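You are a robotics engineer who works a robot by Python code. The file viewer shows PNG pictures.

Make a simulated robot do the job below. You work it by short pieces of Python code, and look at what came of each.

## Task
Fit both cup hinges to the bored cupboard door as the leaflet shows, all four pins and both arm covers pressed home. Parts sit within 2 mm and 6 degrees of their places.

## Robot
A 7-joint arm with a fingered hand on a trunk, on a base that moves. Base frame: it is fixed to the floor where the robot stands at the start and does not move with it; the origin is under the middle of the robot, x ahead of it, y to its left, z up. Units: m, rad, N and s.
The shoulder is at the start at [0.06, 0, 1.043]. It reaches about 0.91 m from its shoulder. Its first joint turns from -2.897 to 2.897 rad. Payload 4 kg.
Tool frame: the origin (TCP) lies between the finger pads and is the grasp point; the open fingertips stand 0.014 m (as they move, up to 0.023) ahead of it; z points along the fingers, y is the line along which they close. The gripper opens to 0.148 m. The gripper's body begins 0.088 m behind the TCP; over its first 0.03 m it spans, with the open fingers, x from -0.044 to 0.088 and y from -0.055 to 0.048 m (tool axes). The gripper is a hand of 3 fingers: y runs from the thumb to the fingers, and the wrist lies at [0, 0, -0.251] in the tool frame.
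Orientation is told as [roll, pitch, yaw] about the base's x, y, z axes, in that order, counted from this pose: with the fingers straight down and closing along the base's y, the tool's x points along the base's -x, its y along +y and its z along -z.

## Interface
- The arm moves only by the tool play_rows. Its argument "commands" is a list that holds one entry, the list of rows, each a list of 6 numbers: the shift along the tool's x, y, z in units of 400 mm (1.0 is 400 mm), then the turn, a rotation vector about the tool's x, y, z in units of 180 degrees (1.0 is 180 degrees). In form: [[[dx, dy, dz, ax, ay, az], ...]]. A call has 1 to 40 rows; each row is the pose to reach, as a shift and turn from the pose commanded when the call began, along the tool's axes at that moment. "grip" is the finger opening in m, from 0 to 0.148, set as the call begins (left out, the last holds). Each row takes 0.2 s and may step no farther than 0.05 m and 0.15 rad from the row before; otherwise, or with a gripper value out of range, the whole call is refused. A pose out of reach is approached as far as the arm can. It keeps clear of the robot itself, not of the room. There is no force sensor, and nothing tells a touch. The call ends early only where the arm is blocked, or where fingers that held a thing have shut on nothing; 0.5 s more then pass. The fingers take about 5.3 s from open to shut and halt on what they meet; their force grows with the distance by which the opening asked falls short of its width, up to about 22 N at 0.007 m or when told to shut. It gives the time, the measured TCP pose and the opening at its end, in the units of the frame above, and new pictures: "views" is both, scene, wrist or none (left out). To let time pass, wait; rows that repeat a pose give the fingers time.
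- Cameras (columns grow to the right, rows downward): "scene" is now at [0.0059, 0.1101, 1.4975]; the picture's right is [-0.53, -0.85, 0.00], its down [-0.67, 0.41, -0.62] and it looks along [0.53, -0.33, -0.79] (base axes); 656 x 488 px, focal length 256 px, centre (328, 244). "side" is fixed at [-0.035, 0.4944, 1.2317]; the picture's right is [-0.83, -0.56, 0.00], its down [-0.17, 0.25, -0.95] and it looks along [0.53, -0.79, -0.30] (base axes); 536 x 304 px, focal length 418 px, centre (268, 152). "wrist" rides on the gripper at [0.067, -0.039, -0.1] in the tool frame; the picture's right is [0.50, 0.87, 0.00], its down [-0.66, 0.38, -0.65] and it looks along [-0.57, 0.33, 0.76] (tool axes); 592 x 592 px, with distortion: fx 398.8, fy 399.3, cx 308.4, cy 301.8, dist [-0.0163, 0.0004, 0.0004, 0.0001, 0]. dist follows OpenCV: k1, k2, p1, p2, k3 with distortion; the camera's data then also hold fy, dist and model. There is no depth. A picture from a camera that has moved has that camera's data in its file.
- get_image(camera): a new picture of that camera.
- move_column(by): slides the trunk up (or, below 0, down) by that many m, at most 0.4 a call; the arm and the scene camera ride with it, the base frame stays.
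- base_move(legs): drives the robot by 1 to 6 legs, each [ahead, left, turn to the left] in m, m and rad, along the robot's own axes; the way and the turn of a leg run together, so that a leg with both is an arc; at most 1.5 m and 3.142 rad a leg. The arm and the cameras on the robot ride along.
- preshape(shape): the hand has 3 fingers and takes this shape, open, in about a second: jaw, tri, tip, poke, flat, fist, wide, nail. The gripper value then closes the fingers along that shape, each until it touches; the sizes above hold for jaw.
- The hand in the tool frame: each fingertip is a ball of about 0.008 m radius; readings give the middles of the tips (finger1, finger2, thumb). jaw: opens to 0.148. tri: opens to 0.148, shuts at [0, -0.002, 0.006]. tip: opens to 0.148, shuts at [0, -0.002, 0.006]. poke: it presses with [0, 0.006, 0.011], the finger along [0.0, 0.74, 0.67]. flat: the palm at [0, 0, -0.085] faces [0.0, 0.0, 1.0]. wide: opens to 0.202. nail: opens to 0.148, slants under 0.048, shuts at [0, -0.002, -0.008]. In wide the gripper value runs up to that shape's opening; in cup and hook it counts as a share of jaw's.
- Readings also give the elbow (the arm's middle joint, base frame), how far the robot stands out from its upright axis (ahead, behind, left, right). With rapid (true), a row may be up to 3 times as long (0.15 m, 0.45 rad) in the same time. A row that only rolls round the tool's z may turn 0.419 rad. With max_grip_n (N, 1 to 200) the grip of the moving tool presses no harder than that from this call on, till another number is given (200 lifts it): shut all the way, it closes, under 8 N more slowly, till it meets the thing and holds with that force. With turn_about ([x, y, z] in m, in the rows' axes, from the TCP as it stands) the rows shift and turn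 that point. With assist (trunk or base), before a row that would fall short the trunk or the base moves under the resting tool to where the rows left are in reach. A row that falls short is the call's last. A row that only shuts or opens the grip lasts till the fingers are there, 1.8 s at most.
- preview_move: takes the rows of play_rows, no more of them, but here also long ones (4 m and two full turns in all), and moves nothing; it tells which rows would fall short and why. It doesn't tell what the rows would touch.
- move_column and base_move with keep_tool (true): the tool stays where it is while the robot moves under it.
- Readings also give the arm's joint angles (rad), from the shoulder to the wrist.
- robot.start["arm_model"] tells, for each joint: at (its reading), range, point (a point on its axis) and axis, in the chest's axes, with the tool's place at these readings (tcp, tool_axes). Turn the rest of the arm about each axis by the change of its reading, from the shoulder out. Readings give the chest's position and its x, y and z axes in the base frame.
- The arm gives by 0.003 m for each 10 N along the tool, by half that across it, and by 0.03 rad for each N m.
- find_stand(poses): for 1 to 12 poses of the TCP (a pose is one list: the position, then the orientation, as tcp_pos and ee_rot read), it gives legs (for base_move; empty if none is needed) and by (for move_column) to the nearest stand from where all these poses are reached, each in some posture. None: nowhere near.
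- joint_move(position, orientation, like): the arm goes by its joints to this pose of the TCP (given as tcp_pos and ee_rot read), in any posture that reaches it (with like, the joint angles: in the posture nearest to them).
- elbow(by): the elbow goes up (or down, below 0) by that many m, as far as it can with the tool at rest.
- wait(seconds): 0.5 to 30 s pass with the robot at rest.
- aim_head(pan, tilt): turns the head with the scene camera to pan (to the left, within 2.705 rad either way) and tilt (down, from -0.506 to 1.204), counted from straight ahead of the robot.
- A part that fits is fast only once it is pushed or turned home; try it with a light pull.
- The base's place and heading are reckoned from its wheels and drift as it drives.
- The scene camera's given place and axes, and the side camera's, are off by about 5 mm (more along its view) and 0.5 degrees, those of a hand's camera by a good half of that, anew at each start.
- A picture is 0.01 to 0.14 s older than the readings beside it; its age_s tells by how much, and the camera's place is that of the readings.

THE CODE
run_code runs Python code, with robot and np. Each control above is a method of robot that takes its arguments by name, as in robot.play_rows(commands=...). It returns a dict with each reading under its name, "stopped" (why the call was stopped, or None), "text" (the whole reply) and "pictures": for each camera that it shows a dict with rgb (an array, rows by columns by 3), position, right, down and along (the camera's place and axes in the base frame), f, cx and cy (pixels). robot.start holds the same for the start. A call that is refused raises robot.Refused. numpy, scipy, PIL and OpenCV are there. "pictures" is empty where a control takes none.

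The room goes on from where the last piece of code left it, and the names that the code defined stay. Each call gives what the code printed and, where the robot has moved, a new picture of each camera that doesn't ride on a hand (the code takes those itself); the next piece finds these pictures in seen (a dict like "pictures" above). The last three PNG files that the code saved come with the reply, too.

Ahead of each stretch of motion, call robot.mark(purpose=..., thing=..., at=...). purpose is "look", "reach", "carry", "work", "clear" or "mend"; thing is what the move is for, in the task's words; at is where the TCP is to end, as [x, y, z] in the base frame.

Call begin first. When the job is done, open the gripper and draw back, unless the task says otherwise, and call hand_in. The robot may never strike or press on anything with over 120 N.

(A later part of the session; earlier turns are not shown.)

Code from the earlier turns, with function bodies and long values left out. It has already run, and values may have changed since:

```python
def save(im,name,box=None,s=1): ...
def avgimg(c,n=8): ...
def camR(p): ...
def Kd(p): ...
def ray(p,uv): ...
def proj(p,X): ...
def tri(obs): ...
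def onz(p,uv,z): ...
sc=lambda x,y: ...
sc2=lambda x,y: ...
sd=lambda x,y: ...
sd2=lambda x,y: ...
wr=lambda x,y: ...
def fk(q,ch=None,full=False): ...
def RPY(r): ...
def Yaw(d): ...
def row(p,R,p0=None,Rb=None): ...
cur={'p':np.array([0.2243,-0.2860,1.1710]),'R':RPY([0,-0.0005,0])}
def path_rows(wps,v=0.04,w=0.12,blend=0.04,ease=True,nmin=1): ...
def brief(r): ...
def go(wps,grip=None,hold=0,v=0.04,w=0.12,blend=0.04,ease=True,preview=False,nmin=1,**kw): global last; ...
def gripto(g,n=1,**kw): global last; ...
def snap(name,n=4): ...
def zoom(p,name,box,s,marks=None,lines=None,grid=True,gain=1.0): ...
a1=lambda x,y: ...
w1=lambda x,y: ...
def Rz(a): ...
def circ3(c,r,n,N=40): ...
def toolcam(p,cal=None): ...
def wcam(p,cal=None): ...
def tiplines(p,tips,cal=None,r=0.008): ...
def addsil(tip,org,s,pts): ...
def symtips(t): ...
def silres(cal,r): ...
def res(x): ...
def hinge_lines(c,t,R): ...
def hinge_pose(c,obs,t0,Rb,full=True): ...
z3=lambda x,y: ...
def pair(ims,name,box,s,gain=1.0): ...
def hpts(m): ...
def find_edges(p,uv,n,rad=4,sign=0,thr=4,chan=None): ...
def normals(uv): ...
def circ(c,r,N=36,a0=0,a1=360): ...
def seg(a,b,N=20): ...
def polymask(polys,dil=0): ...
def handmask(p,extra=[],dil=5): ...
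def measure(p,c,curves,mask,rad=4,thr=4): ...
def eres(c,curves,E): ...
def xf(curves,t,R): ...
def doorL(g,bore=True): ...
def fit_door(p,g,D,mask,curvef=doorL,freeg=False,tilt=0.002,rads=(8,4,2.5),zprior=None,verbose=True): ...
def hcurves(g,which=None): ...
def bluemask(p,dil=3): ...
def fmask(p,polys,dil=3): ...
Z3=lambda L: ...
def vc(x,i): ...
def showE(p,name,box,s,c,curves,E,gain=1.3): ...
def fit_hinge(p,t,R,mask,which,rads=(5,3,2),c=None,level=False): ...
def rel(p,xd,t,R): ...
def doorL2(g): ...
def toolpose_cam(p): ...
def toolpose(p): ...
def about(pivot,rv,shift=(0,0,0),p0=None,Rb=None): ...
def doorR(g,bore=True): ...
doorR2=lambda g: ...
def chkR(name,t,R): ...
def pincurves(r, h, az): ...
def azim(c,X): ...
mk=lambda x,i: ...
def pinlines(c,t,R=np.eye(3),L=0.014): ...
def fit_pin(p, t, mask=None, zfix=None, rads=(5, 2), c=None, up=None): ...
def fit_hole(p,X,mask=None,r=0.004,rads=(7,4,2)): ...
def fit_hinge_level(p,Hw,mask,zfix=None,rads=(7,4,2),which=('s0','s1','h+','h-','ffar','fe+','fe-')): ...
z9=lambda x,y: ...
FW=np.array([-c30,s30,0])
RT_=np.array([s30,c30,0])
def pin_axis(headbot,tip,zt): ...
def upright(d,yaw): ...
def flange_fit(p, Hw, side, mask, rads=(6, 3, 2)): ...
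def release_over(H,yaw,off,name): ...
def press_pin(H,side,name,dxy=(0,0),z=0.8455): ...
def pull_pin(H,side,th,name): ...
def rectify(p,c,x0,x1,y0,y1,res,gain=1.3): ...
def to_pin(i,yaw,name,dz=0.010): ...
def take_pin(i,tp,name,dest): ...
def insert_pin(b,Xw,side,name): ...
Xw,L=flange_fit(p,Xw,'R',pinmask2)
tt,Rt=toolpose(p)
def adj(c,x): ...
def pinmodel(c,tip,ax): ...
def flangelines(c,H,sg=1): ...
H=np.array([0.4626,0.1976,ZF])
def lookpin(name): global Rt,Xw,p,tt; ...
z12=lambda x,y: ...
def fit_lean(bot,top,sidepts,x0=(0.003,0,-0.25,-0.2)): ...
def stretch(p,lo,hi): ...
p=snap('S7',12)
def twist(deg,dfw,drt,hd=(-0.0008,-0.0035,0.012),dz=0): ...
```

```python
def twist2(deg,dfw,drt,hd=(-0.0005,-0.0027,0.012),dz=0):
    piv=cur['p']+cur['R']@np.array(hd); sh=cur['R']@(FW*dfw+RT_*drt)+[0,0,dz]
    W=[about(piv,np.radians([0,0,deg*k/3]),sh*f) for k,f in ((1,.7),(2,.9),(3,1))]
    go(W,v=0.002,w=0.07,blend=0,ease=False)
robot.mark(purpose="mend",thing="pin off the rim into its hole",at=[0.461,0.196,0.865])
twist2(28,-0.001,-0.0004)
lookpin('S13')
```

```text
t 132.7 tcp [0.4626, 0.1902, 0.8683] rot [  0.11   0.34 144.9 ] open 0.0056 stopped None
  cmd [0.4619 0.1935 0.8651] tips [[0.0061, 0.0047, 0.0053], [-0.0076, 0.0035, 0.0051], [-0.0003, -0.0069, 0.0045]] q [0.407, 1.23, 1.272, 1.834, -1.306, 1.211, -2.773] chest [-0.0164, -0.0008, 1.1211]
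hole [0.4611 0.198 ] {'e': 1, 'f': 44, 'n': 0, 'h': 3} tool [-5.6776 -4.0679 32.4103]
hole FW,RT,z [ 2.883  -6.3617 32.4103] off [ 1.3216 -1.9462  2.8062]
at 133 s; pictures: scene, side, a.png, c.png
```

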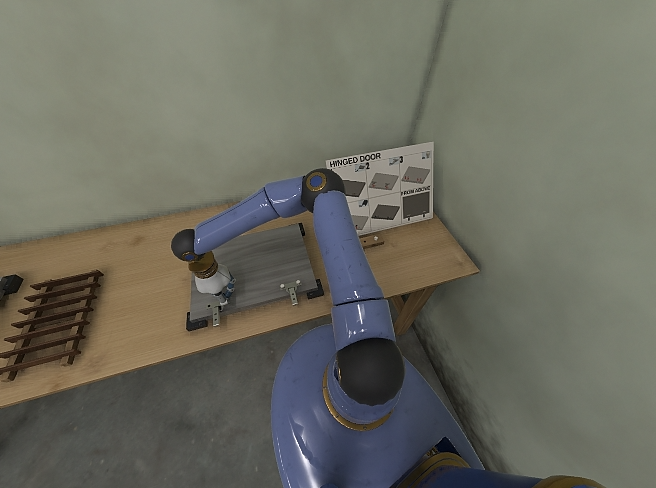

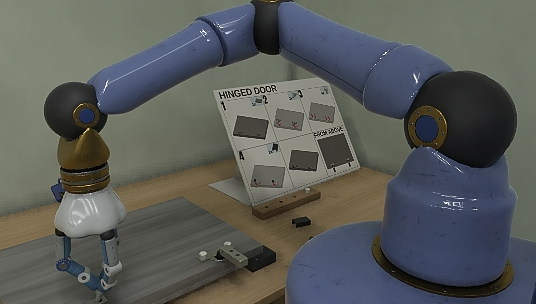

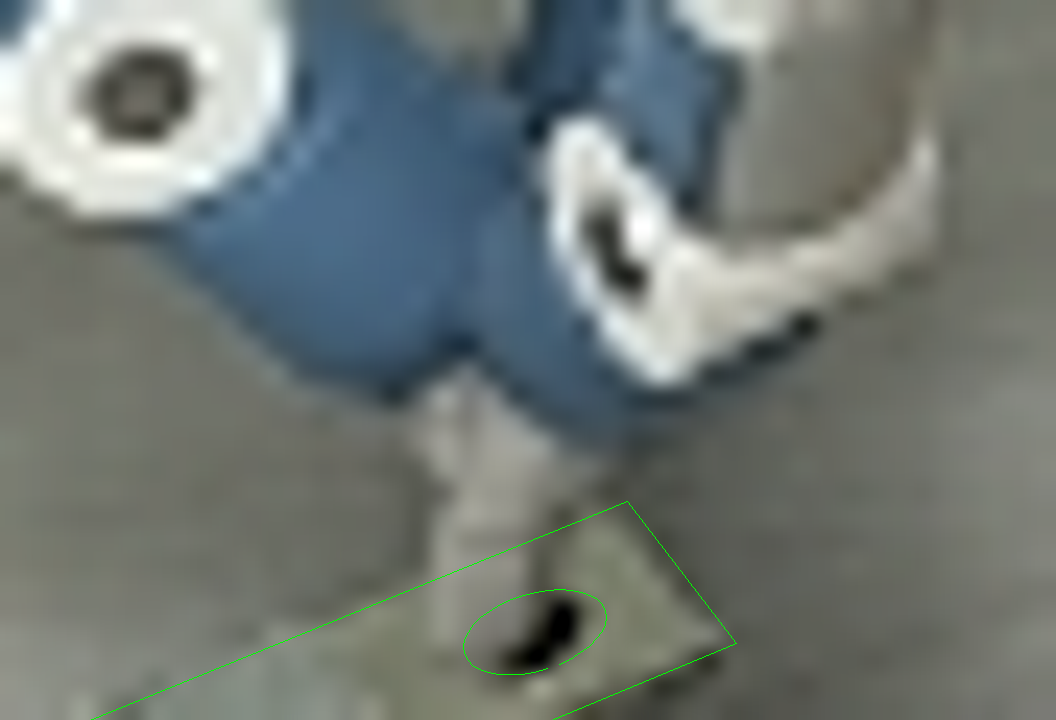

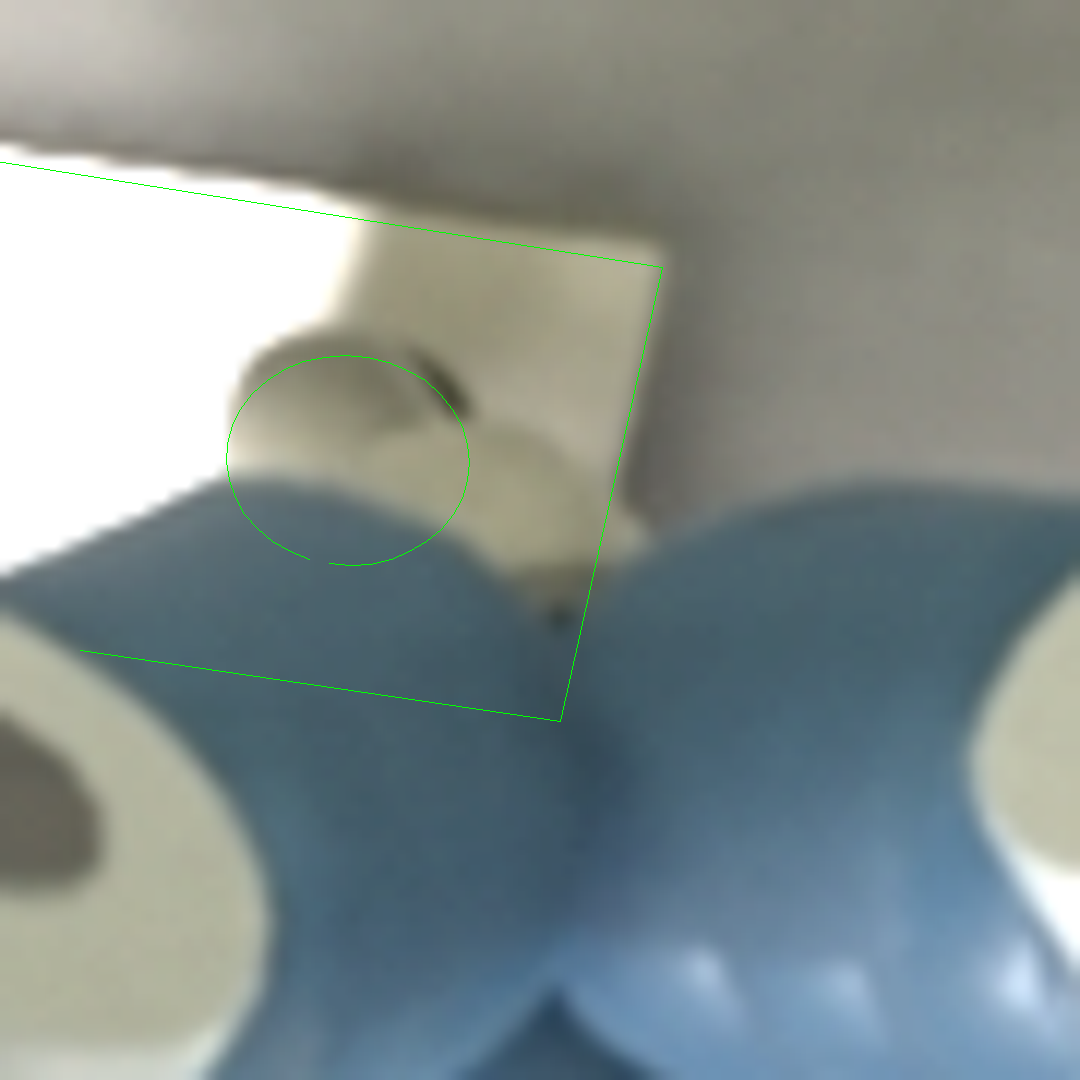

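```python
zoom(p,'b.png',(150,120,470,440),3.2,gain=1.3)
pa=avgimg('wrist',8)
zoom(pa,'c.png',(270,215,330,260),18,gain=2.0)
zoom(avgimg('side',12),'a.png',(88,282,116,304),36,gain=2.0)
```

```text
at 133 s; pictures: b.png, c.png, a.png
```

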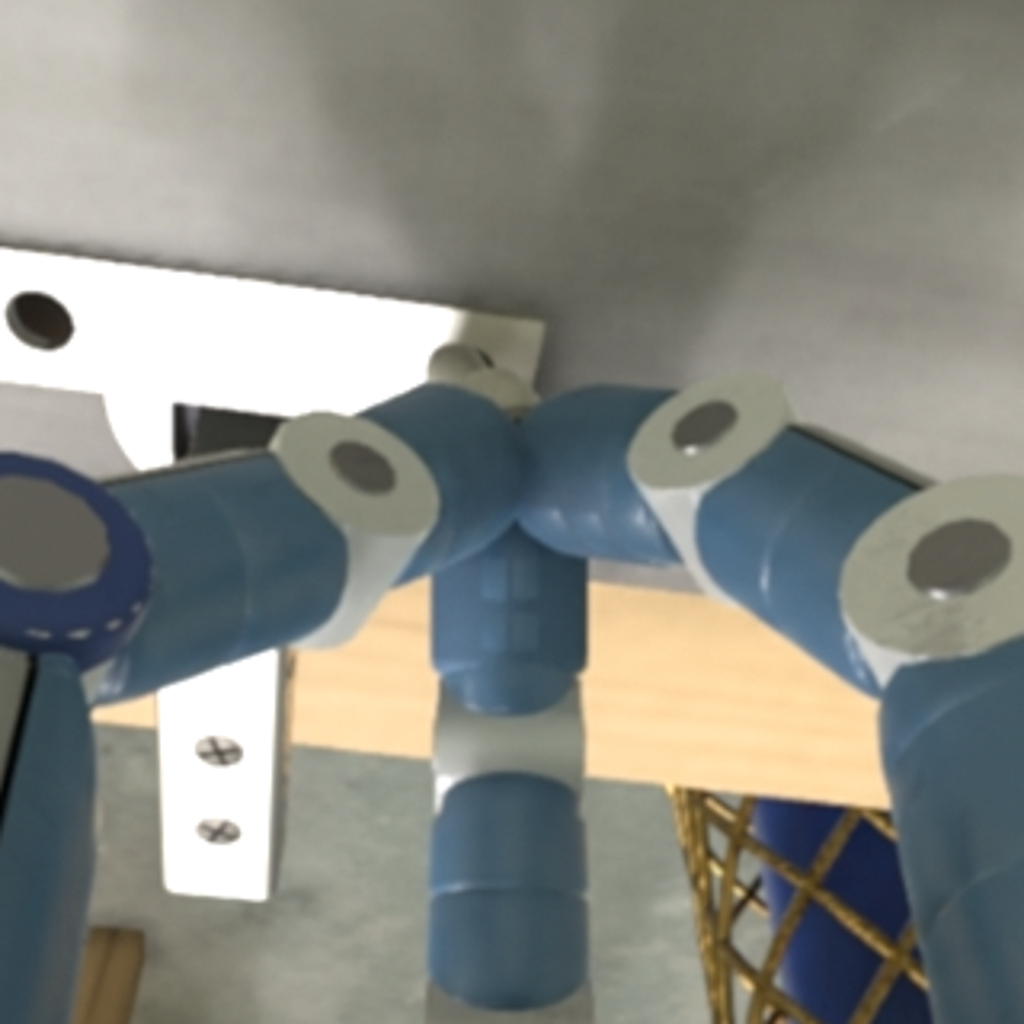

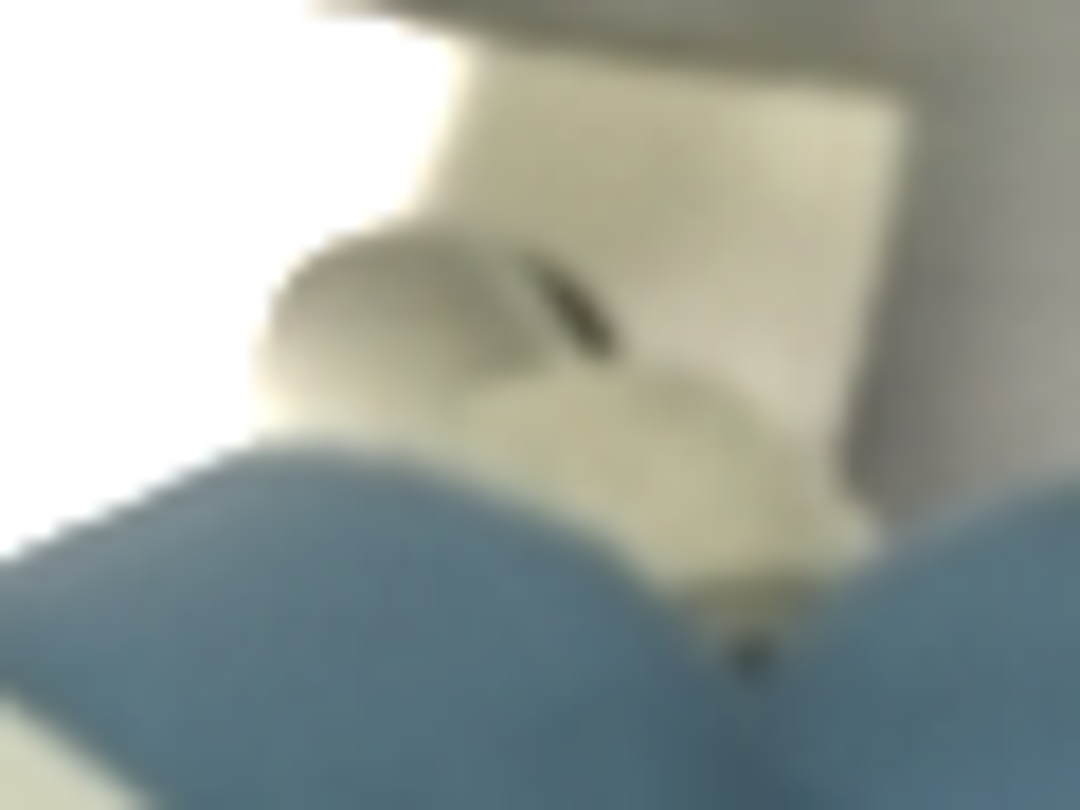

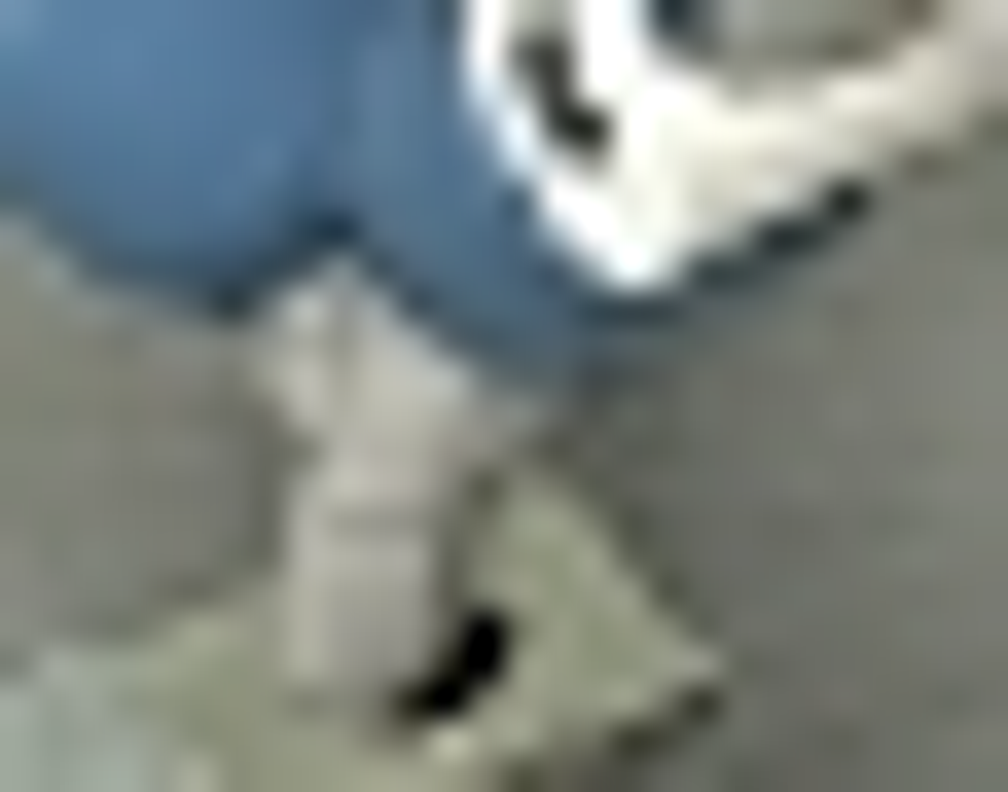

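```python
go([(cur['p']+[-0.0005,0.0068,0],cur['R'])],v=0.002,ease=False)
lookpin('S14')
pa=avgimg('wrist',6)
zoom(pa,'b.png',(275,205,335,260),18,gain=2.0)
```

```text
t 133.9 tcp [0.4625, 0.2001, 0.8688] rot [  0.06   0.11 144.84] open 0.007 stopped None
  cmd [0.4614 0.2003 0.8651] tips [[0.0067, 0.0025, 0.0038], [-0.0073, 0.0025, 0.0048], [-0.0004, -0.0093, 0.004]] q [0.389, 1.246, 1.283, 1.819, -1.311, 1.227, -2.763] chest [-0.0157, -0.0005, 1.1219]
hole [0.4619 0.1975] {'e': 2, 'f': 44, 'n': 0, 'h': 7} tool [ 0.8993  2.9689 32.6487]
hole FW,RT,z [ 0.7056  3.0208 32.6487] off [1.3941 0.2193 3.0015]
at 134 s; pictures: scene, side, a.png, c.png, b.png
```

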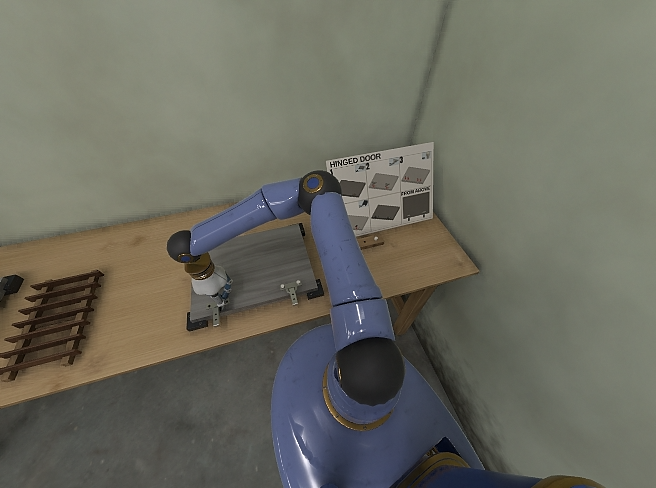

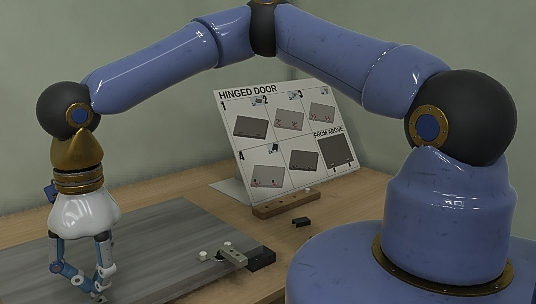

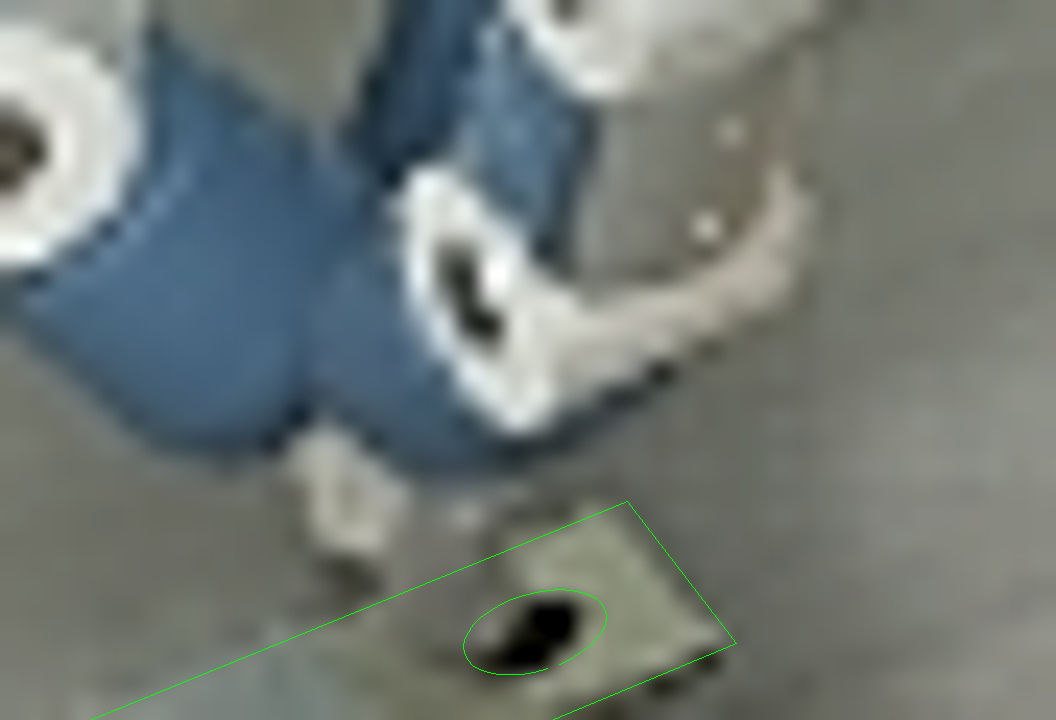

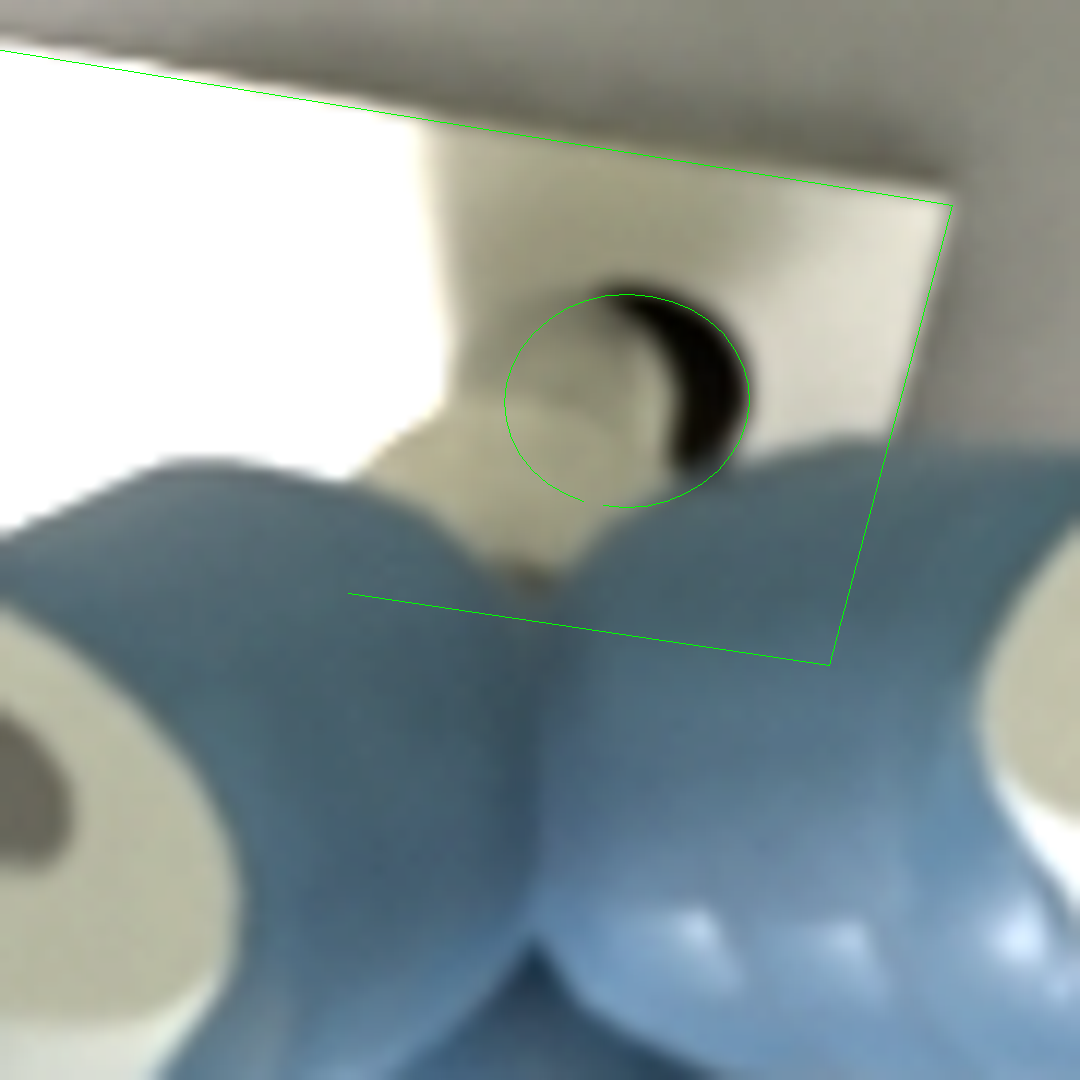

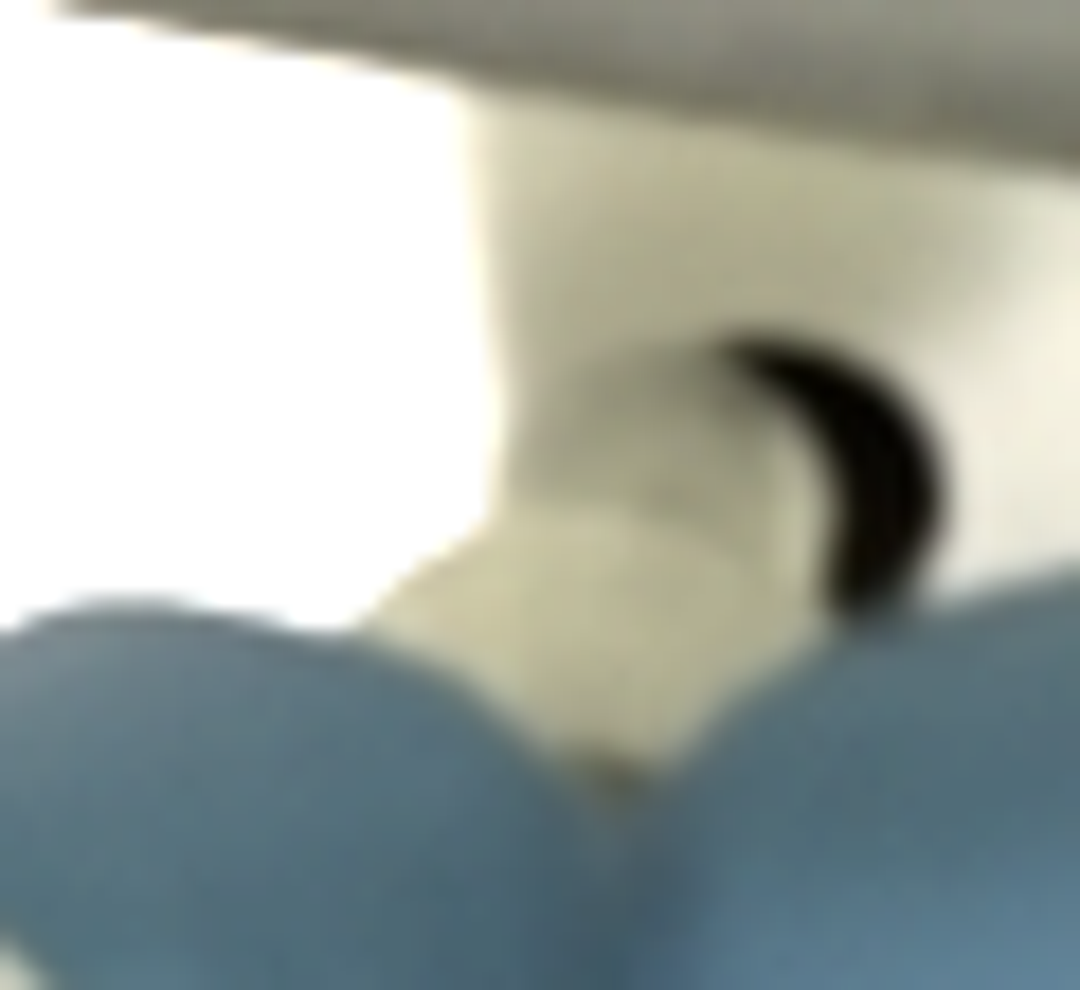

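```python
go([(cur['p']+cur['R']@(FW*0.003+RT_*0.001),cur['R'])],v=0.002,ease=False)
lookpin('S15')
```

```text
t 134.8 tcp [0.4593, 0.2005, 0.8699] rot [ -0.06   0.17 144.9 ] open 0.0067 stopped None
  cmd [0.4584 0.1996 0.8651] tips [[0.0077, 0.0039, 0.0035], [-0.0073, 0.0025, 0.0048], [0.0, -0.0083, 0.0048]] q [0.391, 1.243, 1.285, 1.833, -1.314, 1.222, -2.752] chest [-0.0156, -0.0006, 1.1218]
hole [0.4609 0.1976] {'e': 4, 'f': 44, 'n': 0, 'h': 11} tool [ 3.1826  2.1969 33.2647]
hole FW,RT,z [-1.6577  3.4939 33.2647] off [1.1005 1.719  3.6144]
at 135 s; pictures: scene, side, a.png, c.png
```

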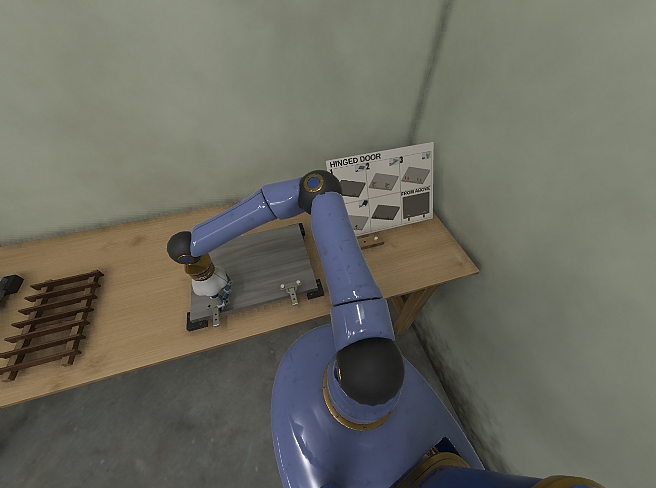

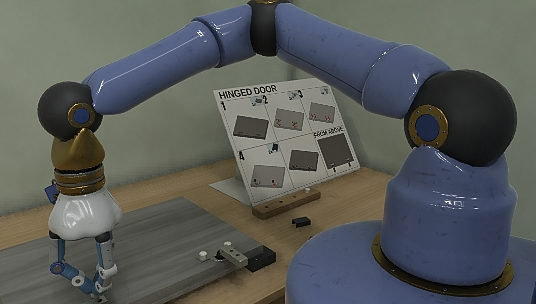

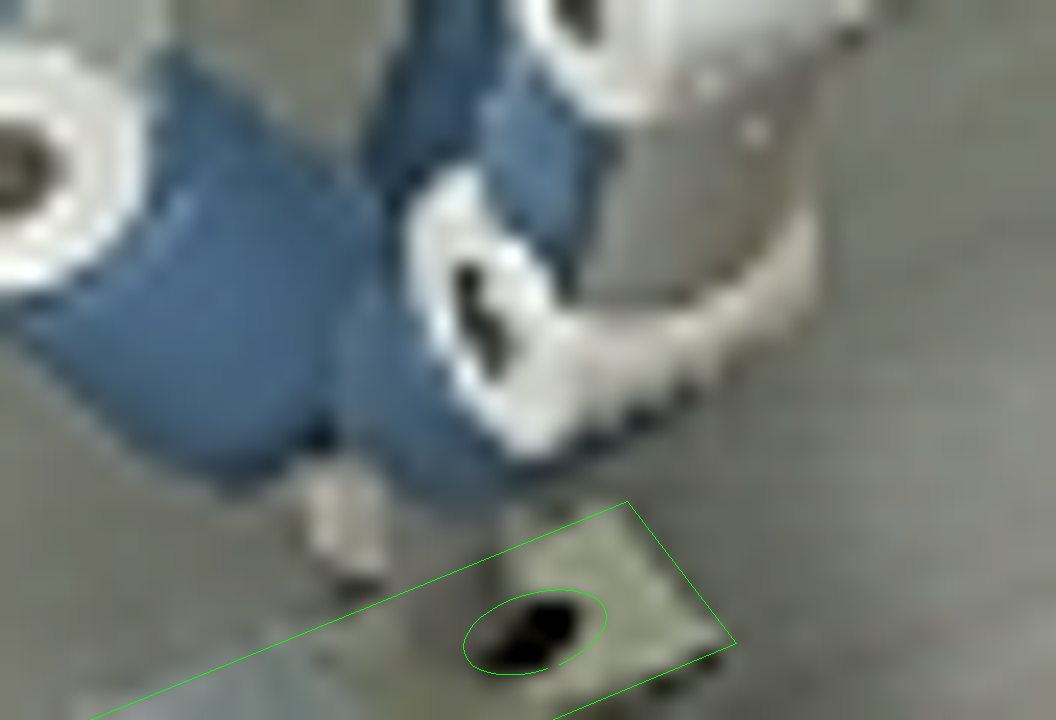

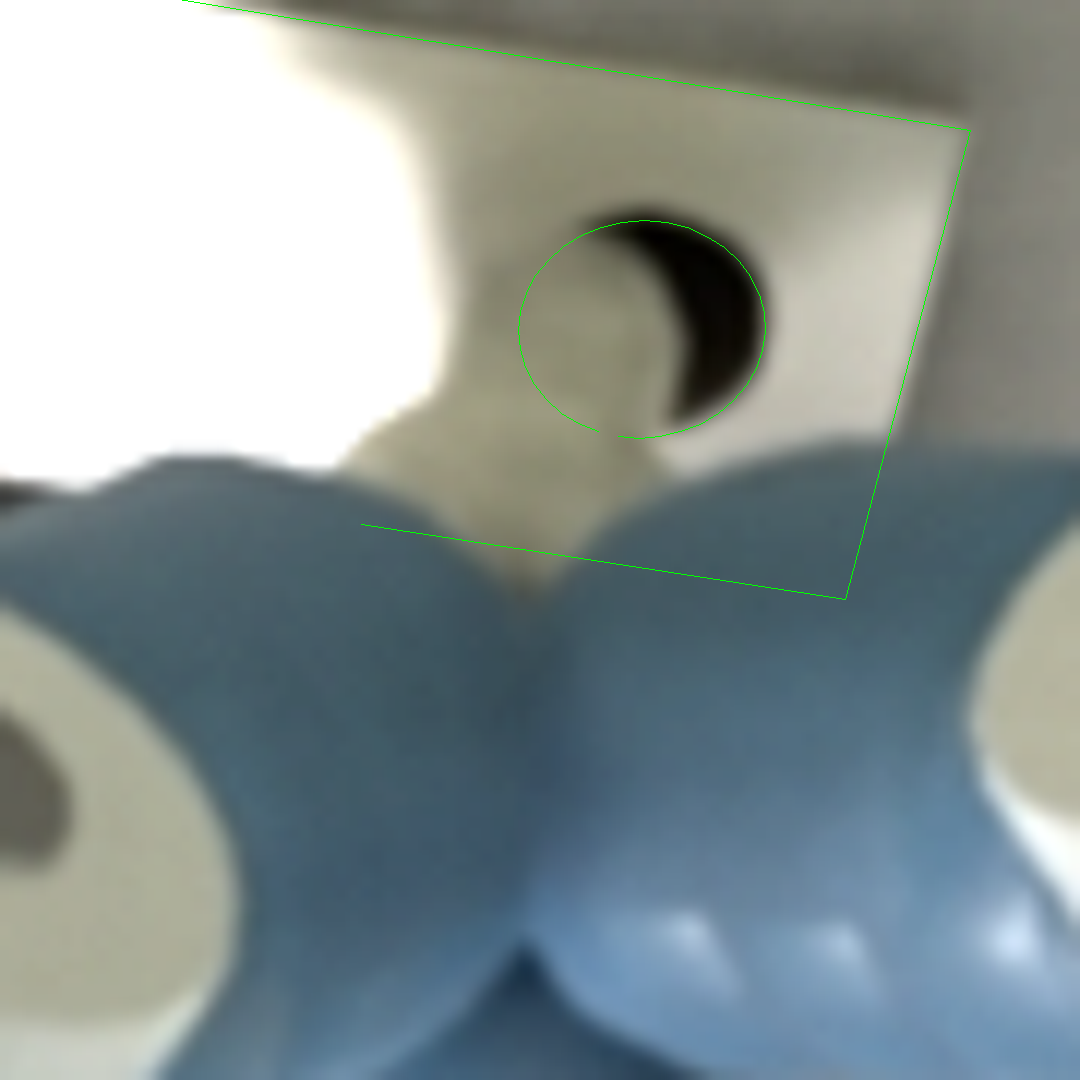

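```python
def twist3(deg,sh0,sh1,hd=(-0.001,-0.0018,0.012),dz=0):
    piv=cur['p']+cur['R']@np.array(hd); a=cur['R']@(FW*sh0[0]+RT_*sh0[1]); b=cur['R']@(FW*sh1[0]+RT_*sh1[1])+[0,0,dz]
    W=[about(piv,np.radians([0,0,deg*k/3]),a+b*k/3) for k in (0,1,2,3)]
    if np.linalg.norm(a)<1e-5: W=W[1:]
    go(W,v=0.002,w=0.07,blend=0,ease=False)
twist3(-32,(0.0022,0.002),(0.0003,0.0008))
lookpin('S16')
```

```text
t 137.2 tcp [0.4536, 0.1973, 0.8661] rot [ -0.11   0.11 112.87] open 0.0065 stopped None
  cmd [0.4546 0.1974 0.8651] tips [[0.0056, 0.0029, 0.0045], [-0.0073, 0.0025, 0.0048], [0.0, -0.0083, 0.0048]] q [0.384, 1.194, 1.234, 1.857, -1.279, 1.162, -2.196] chest [-0.0155, -0.0003, 1.1217]
hole [0.4605 0.1974] {'e': 9, 'f': 44, 'n': 0, 'h': 19} tool [ 3.1448 -5.6534 29.7047]
hole FW,RT,z [-5.5502 -3.3236 29.7047] off [-0.5895  0.6733  0.0517]
at 137 s; pictures: scene, side, a.png, c.png
```

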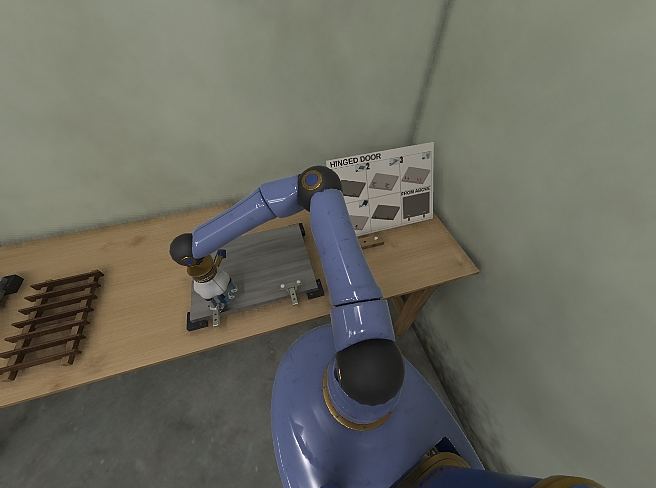

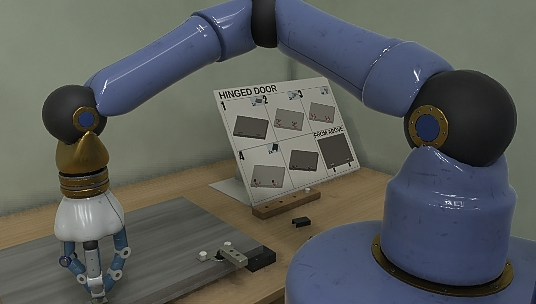

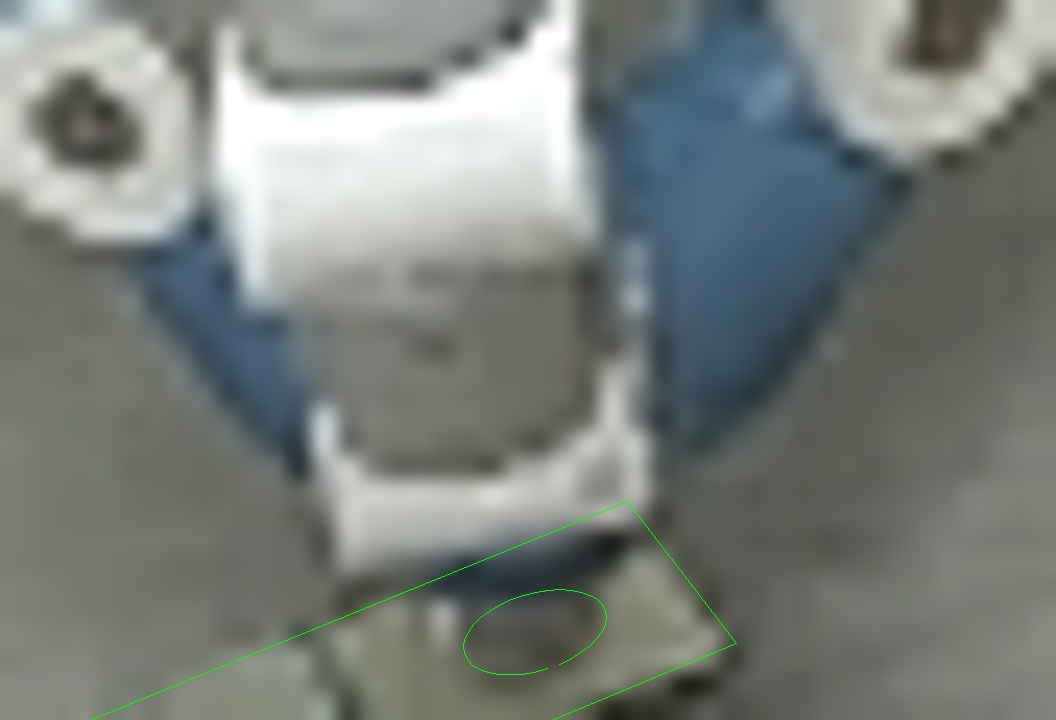

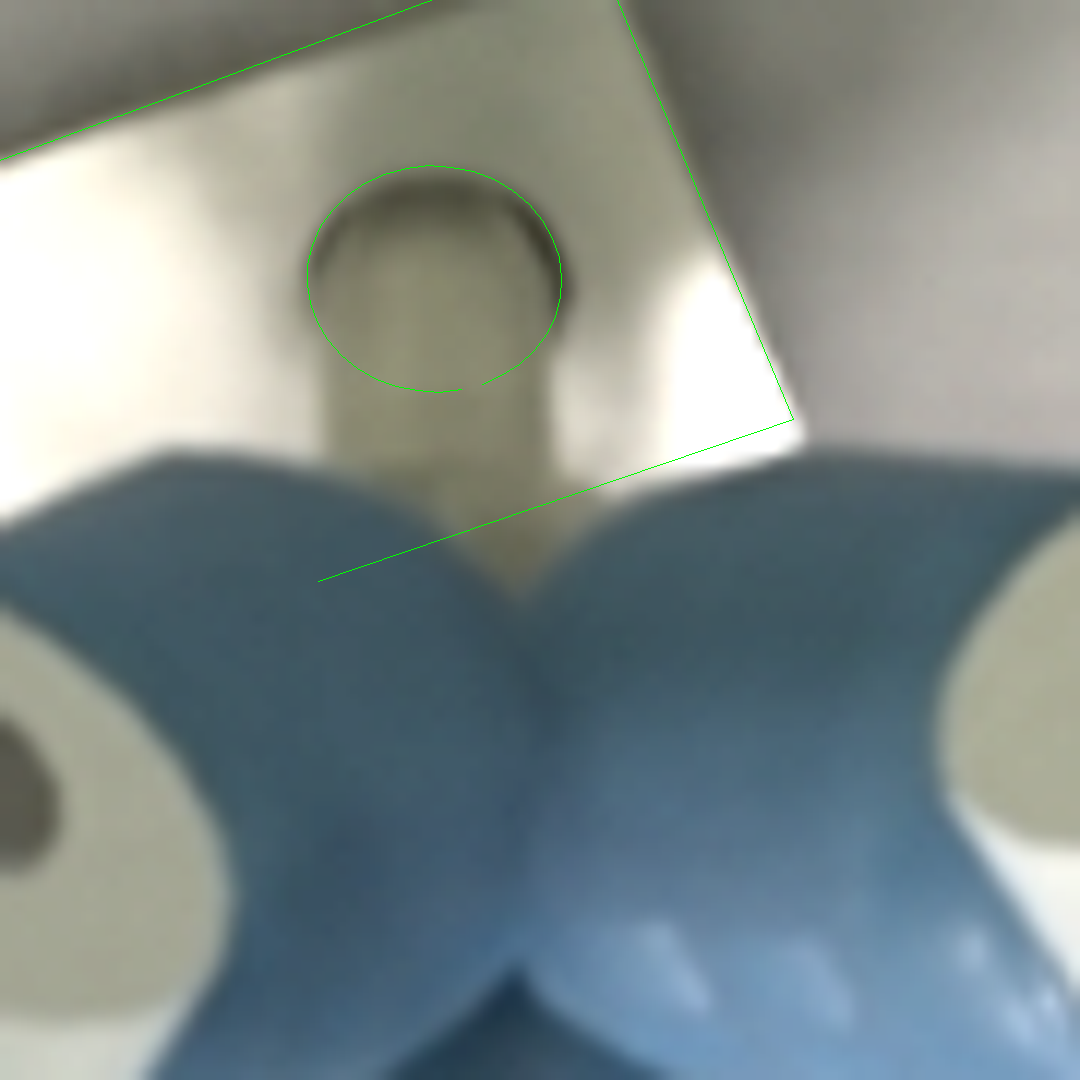

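```python
pa=avgimg('wrist',10)
zoom(stretch(pa,30,130),'a.png',(275,205,335,260),18)
fw=Rt@FW; fw[2]=0; rt=Rt@RT_; rt[2]=0
Xh=Xw+fw*0.0004+rt*0.0001
L=[]
for th_,s_,ci in ((18,0.0028,0),(27,0.0018,2)):
    ax=np.array([0,0,1])*np.cos(np.radians(th_))+fw*np.sin(np.radians(th_))
    L+=[(l,ci) for l,_ in pinmodel(wcam(p),Xh-ax*s_,ax)]
zoom(stretch(pa,30,130),'b.png',(275,205,335,260),18,lines=L)
ps=avgimg('scene',10); uv=proj(ps,H)[0]; print(uv)
zoom(ps,'c.png',(int(uv[0])-20,int(uv[1])-22,int(uv[0])+20,int(uv[1])+14),26,gain=1.7)
```

```text
[225.099  301.8043]
at 137 s; pictures: a.png, b.png, c.png
```

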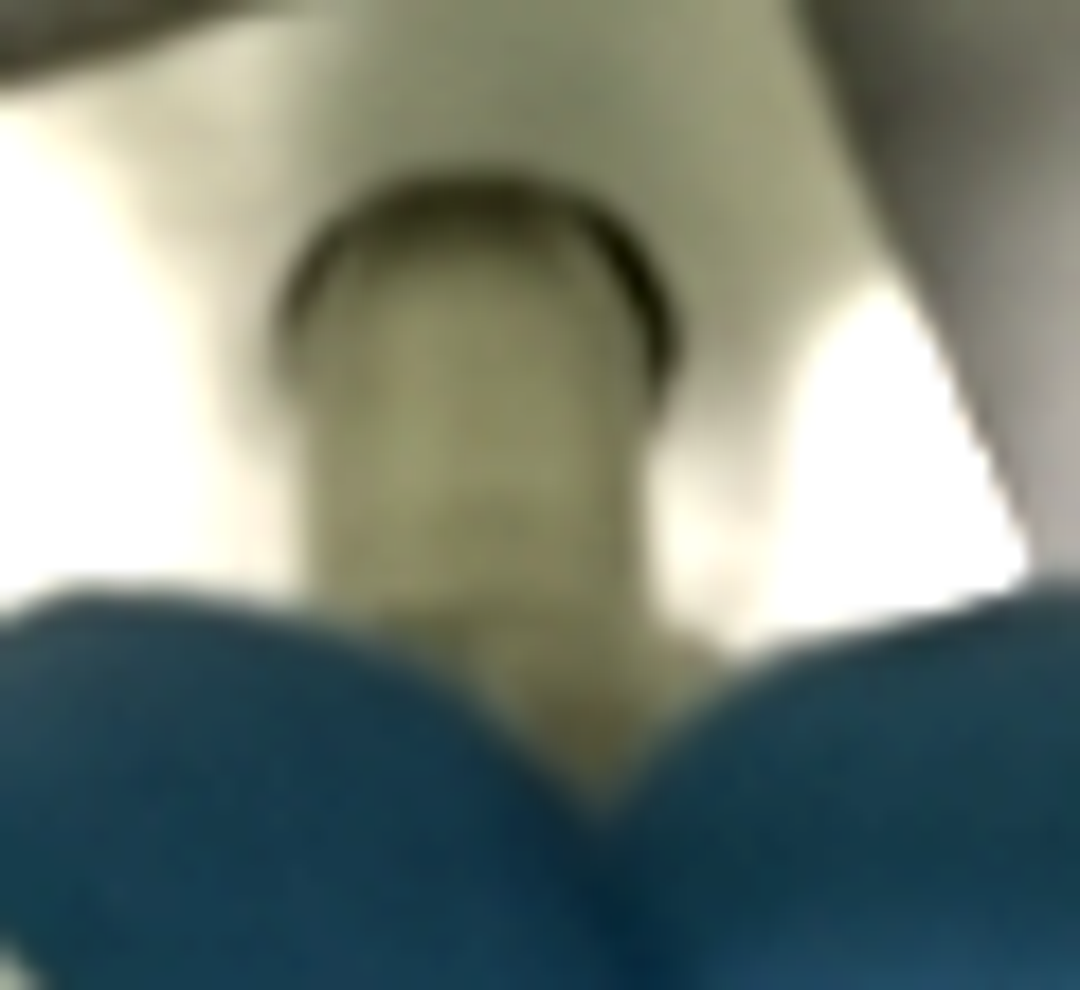

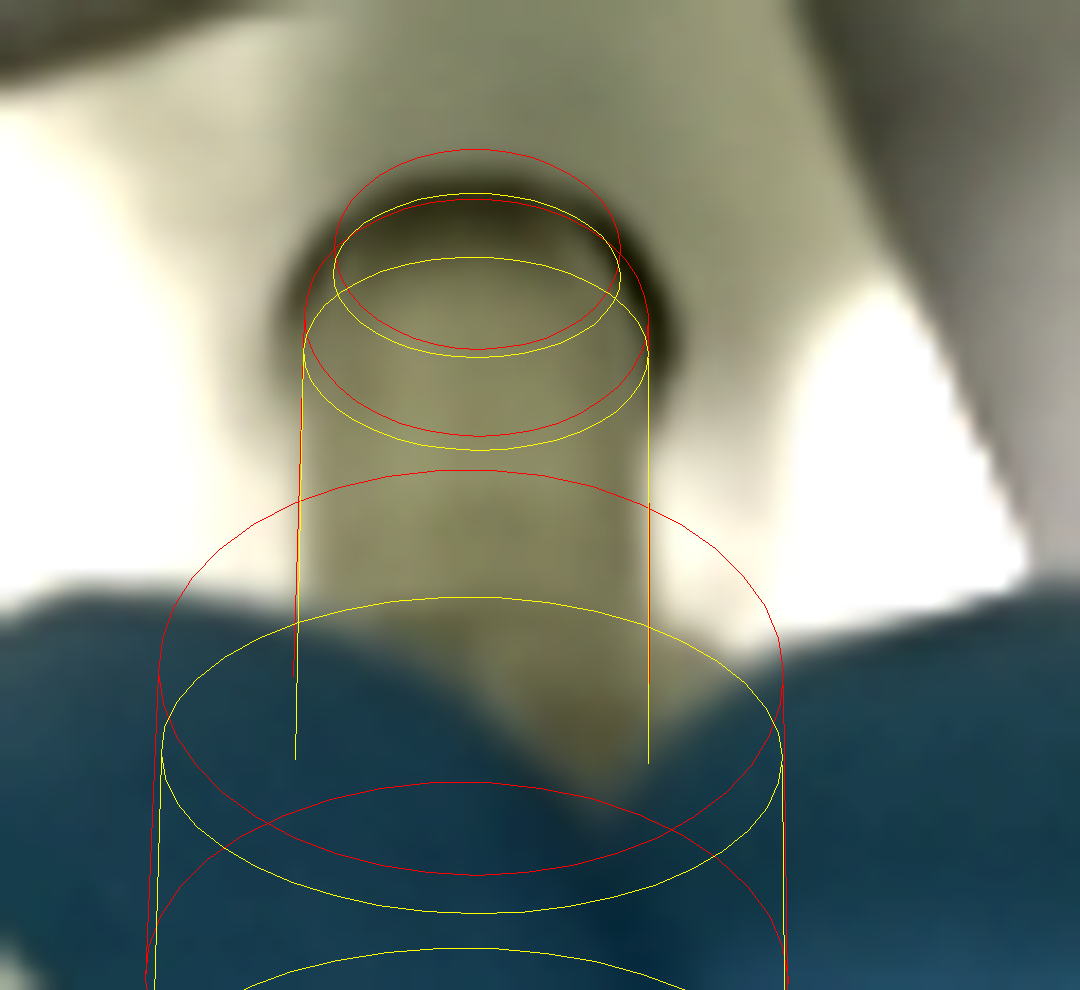

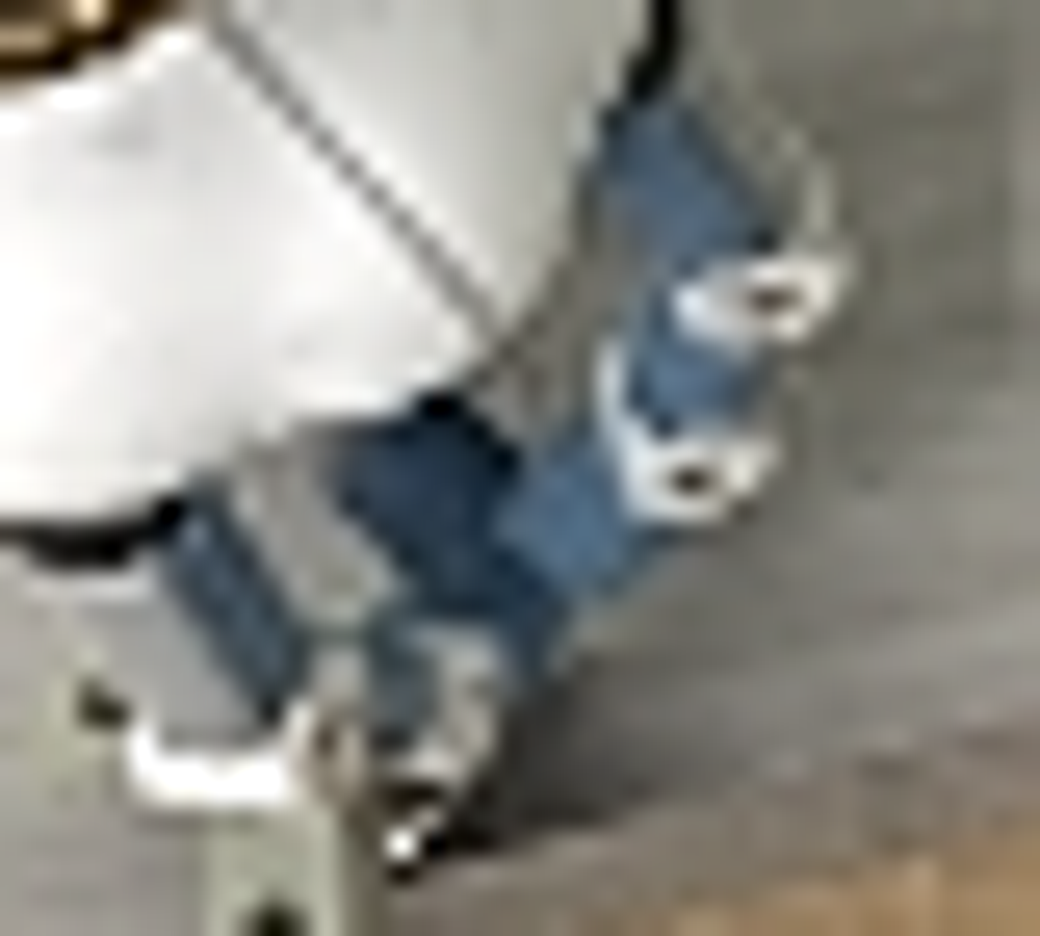

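```python
f_=cur['R']@FW; r_=cur['R']@RT_; c0=cur['p'].copy()
go([(c0-f_*0.0015-[0,0,0.001],cur['R']),(c0-f_*0.0045-r_*0.0003-[0,0,0.002],cur['R']),(c0-f_*0.007-r_*0.0008-[0,0,0.0036],cur['R'])],v=0.0015,ease=False,blend=0)
lookpin('S17')
```

```text
t 138.6 tcp [0.4594, 0.1938, 0.8654] rot [  0.     0.   112.87] open 0.0045 stopped None
  cmd [0.4607 0.1939 0.8615] tips [[0.0056, 0.0029, 0.0045], [-0.0063, 0.0028, 0.0042], [0.0, -0.0083, 0.0048]] q [0.389, 1.199, 1.23, 1.84, -1.276, 1.162, -2.218] chest [-0.0155, -0.0004, 1.1217]
hole [0.4611 0.1976] {'e': 4, 'f': 10, 'n': 0, 'h': 4} tool [-2.3342 -2.1296 28.673 ]
hole FW,RT,z [ 0.9567 -3.0114 28.673 ] off [-0.6081  0.7736  2.6312]
at 139 s; pictures: scene, side, a.png, c.png
```

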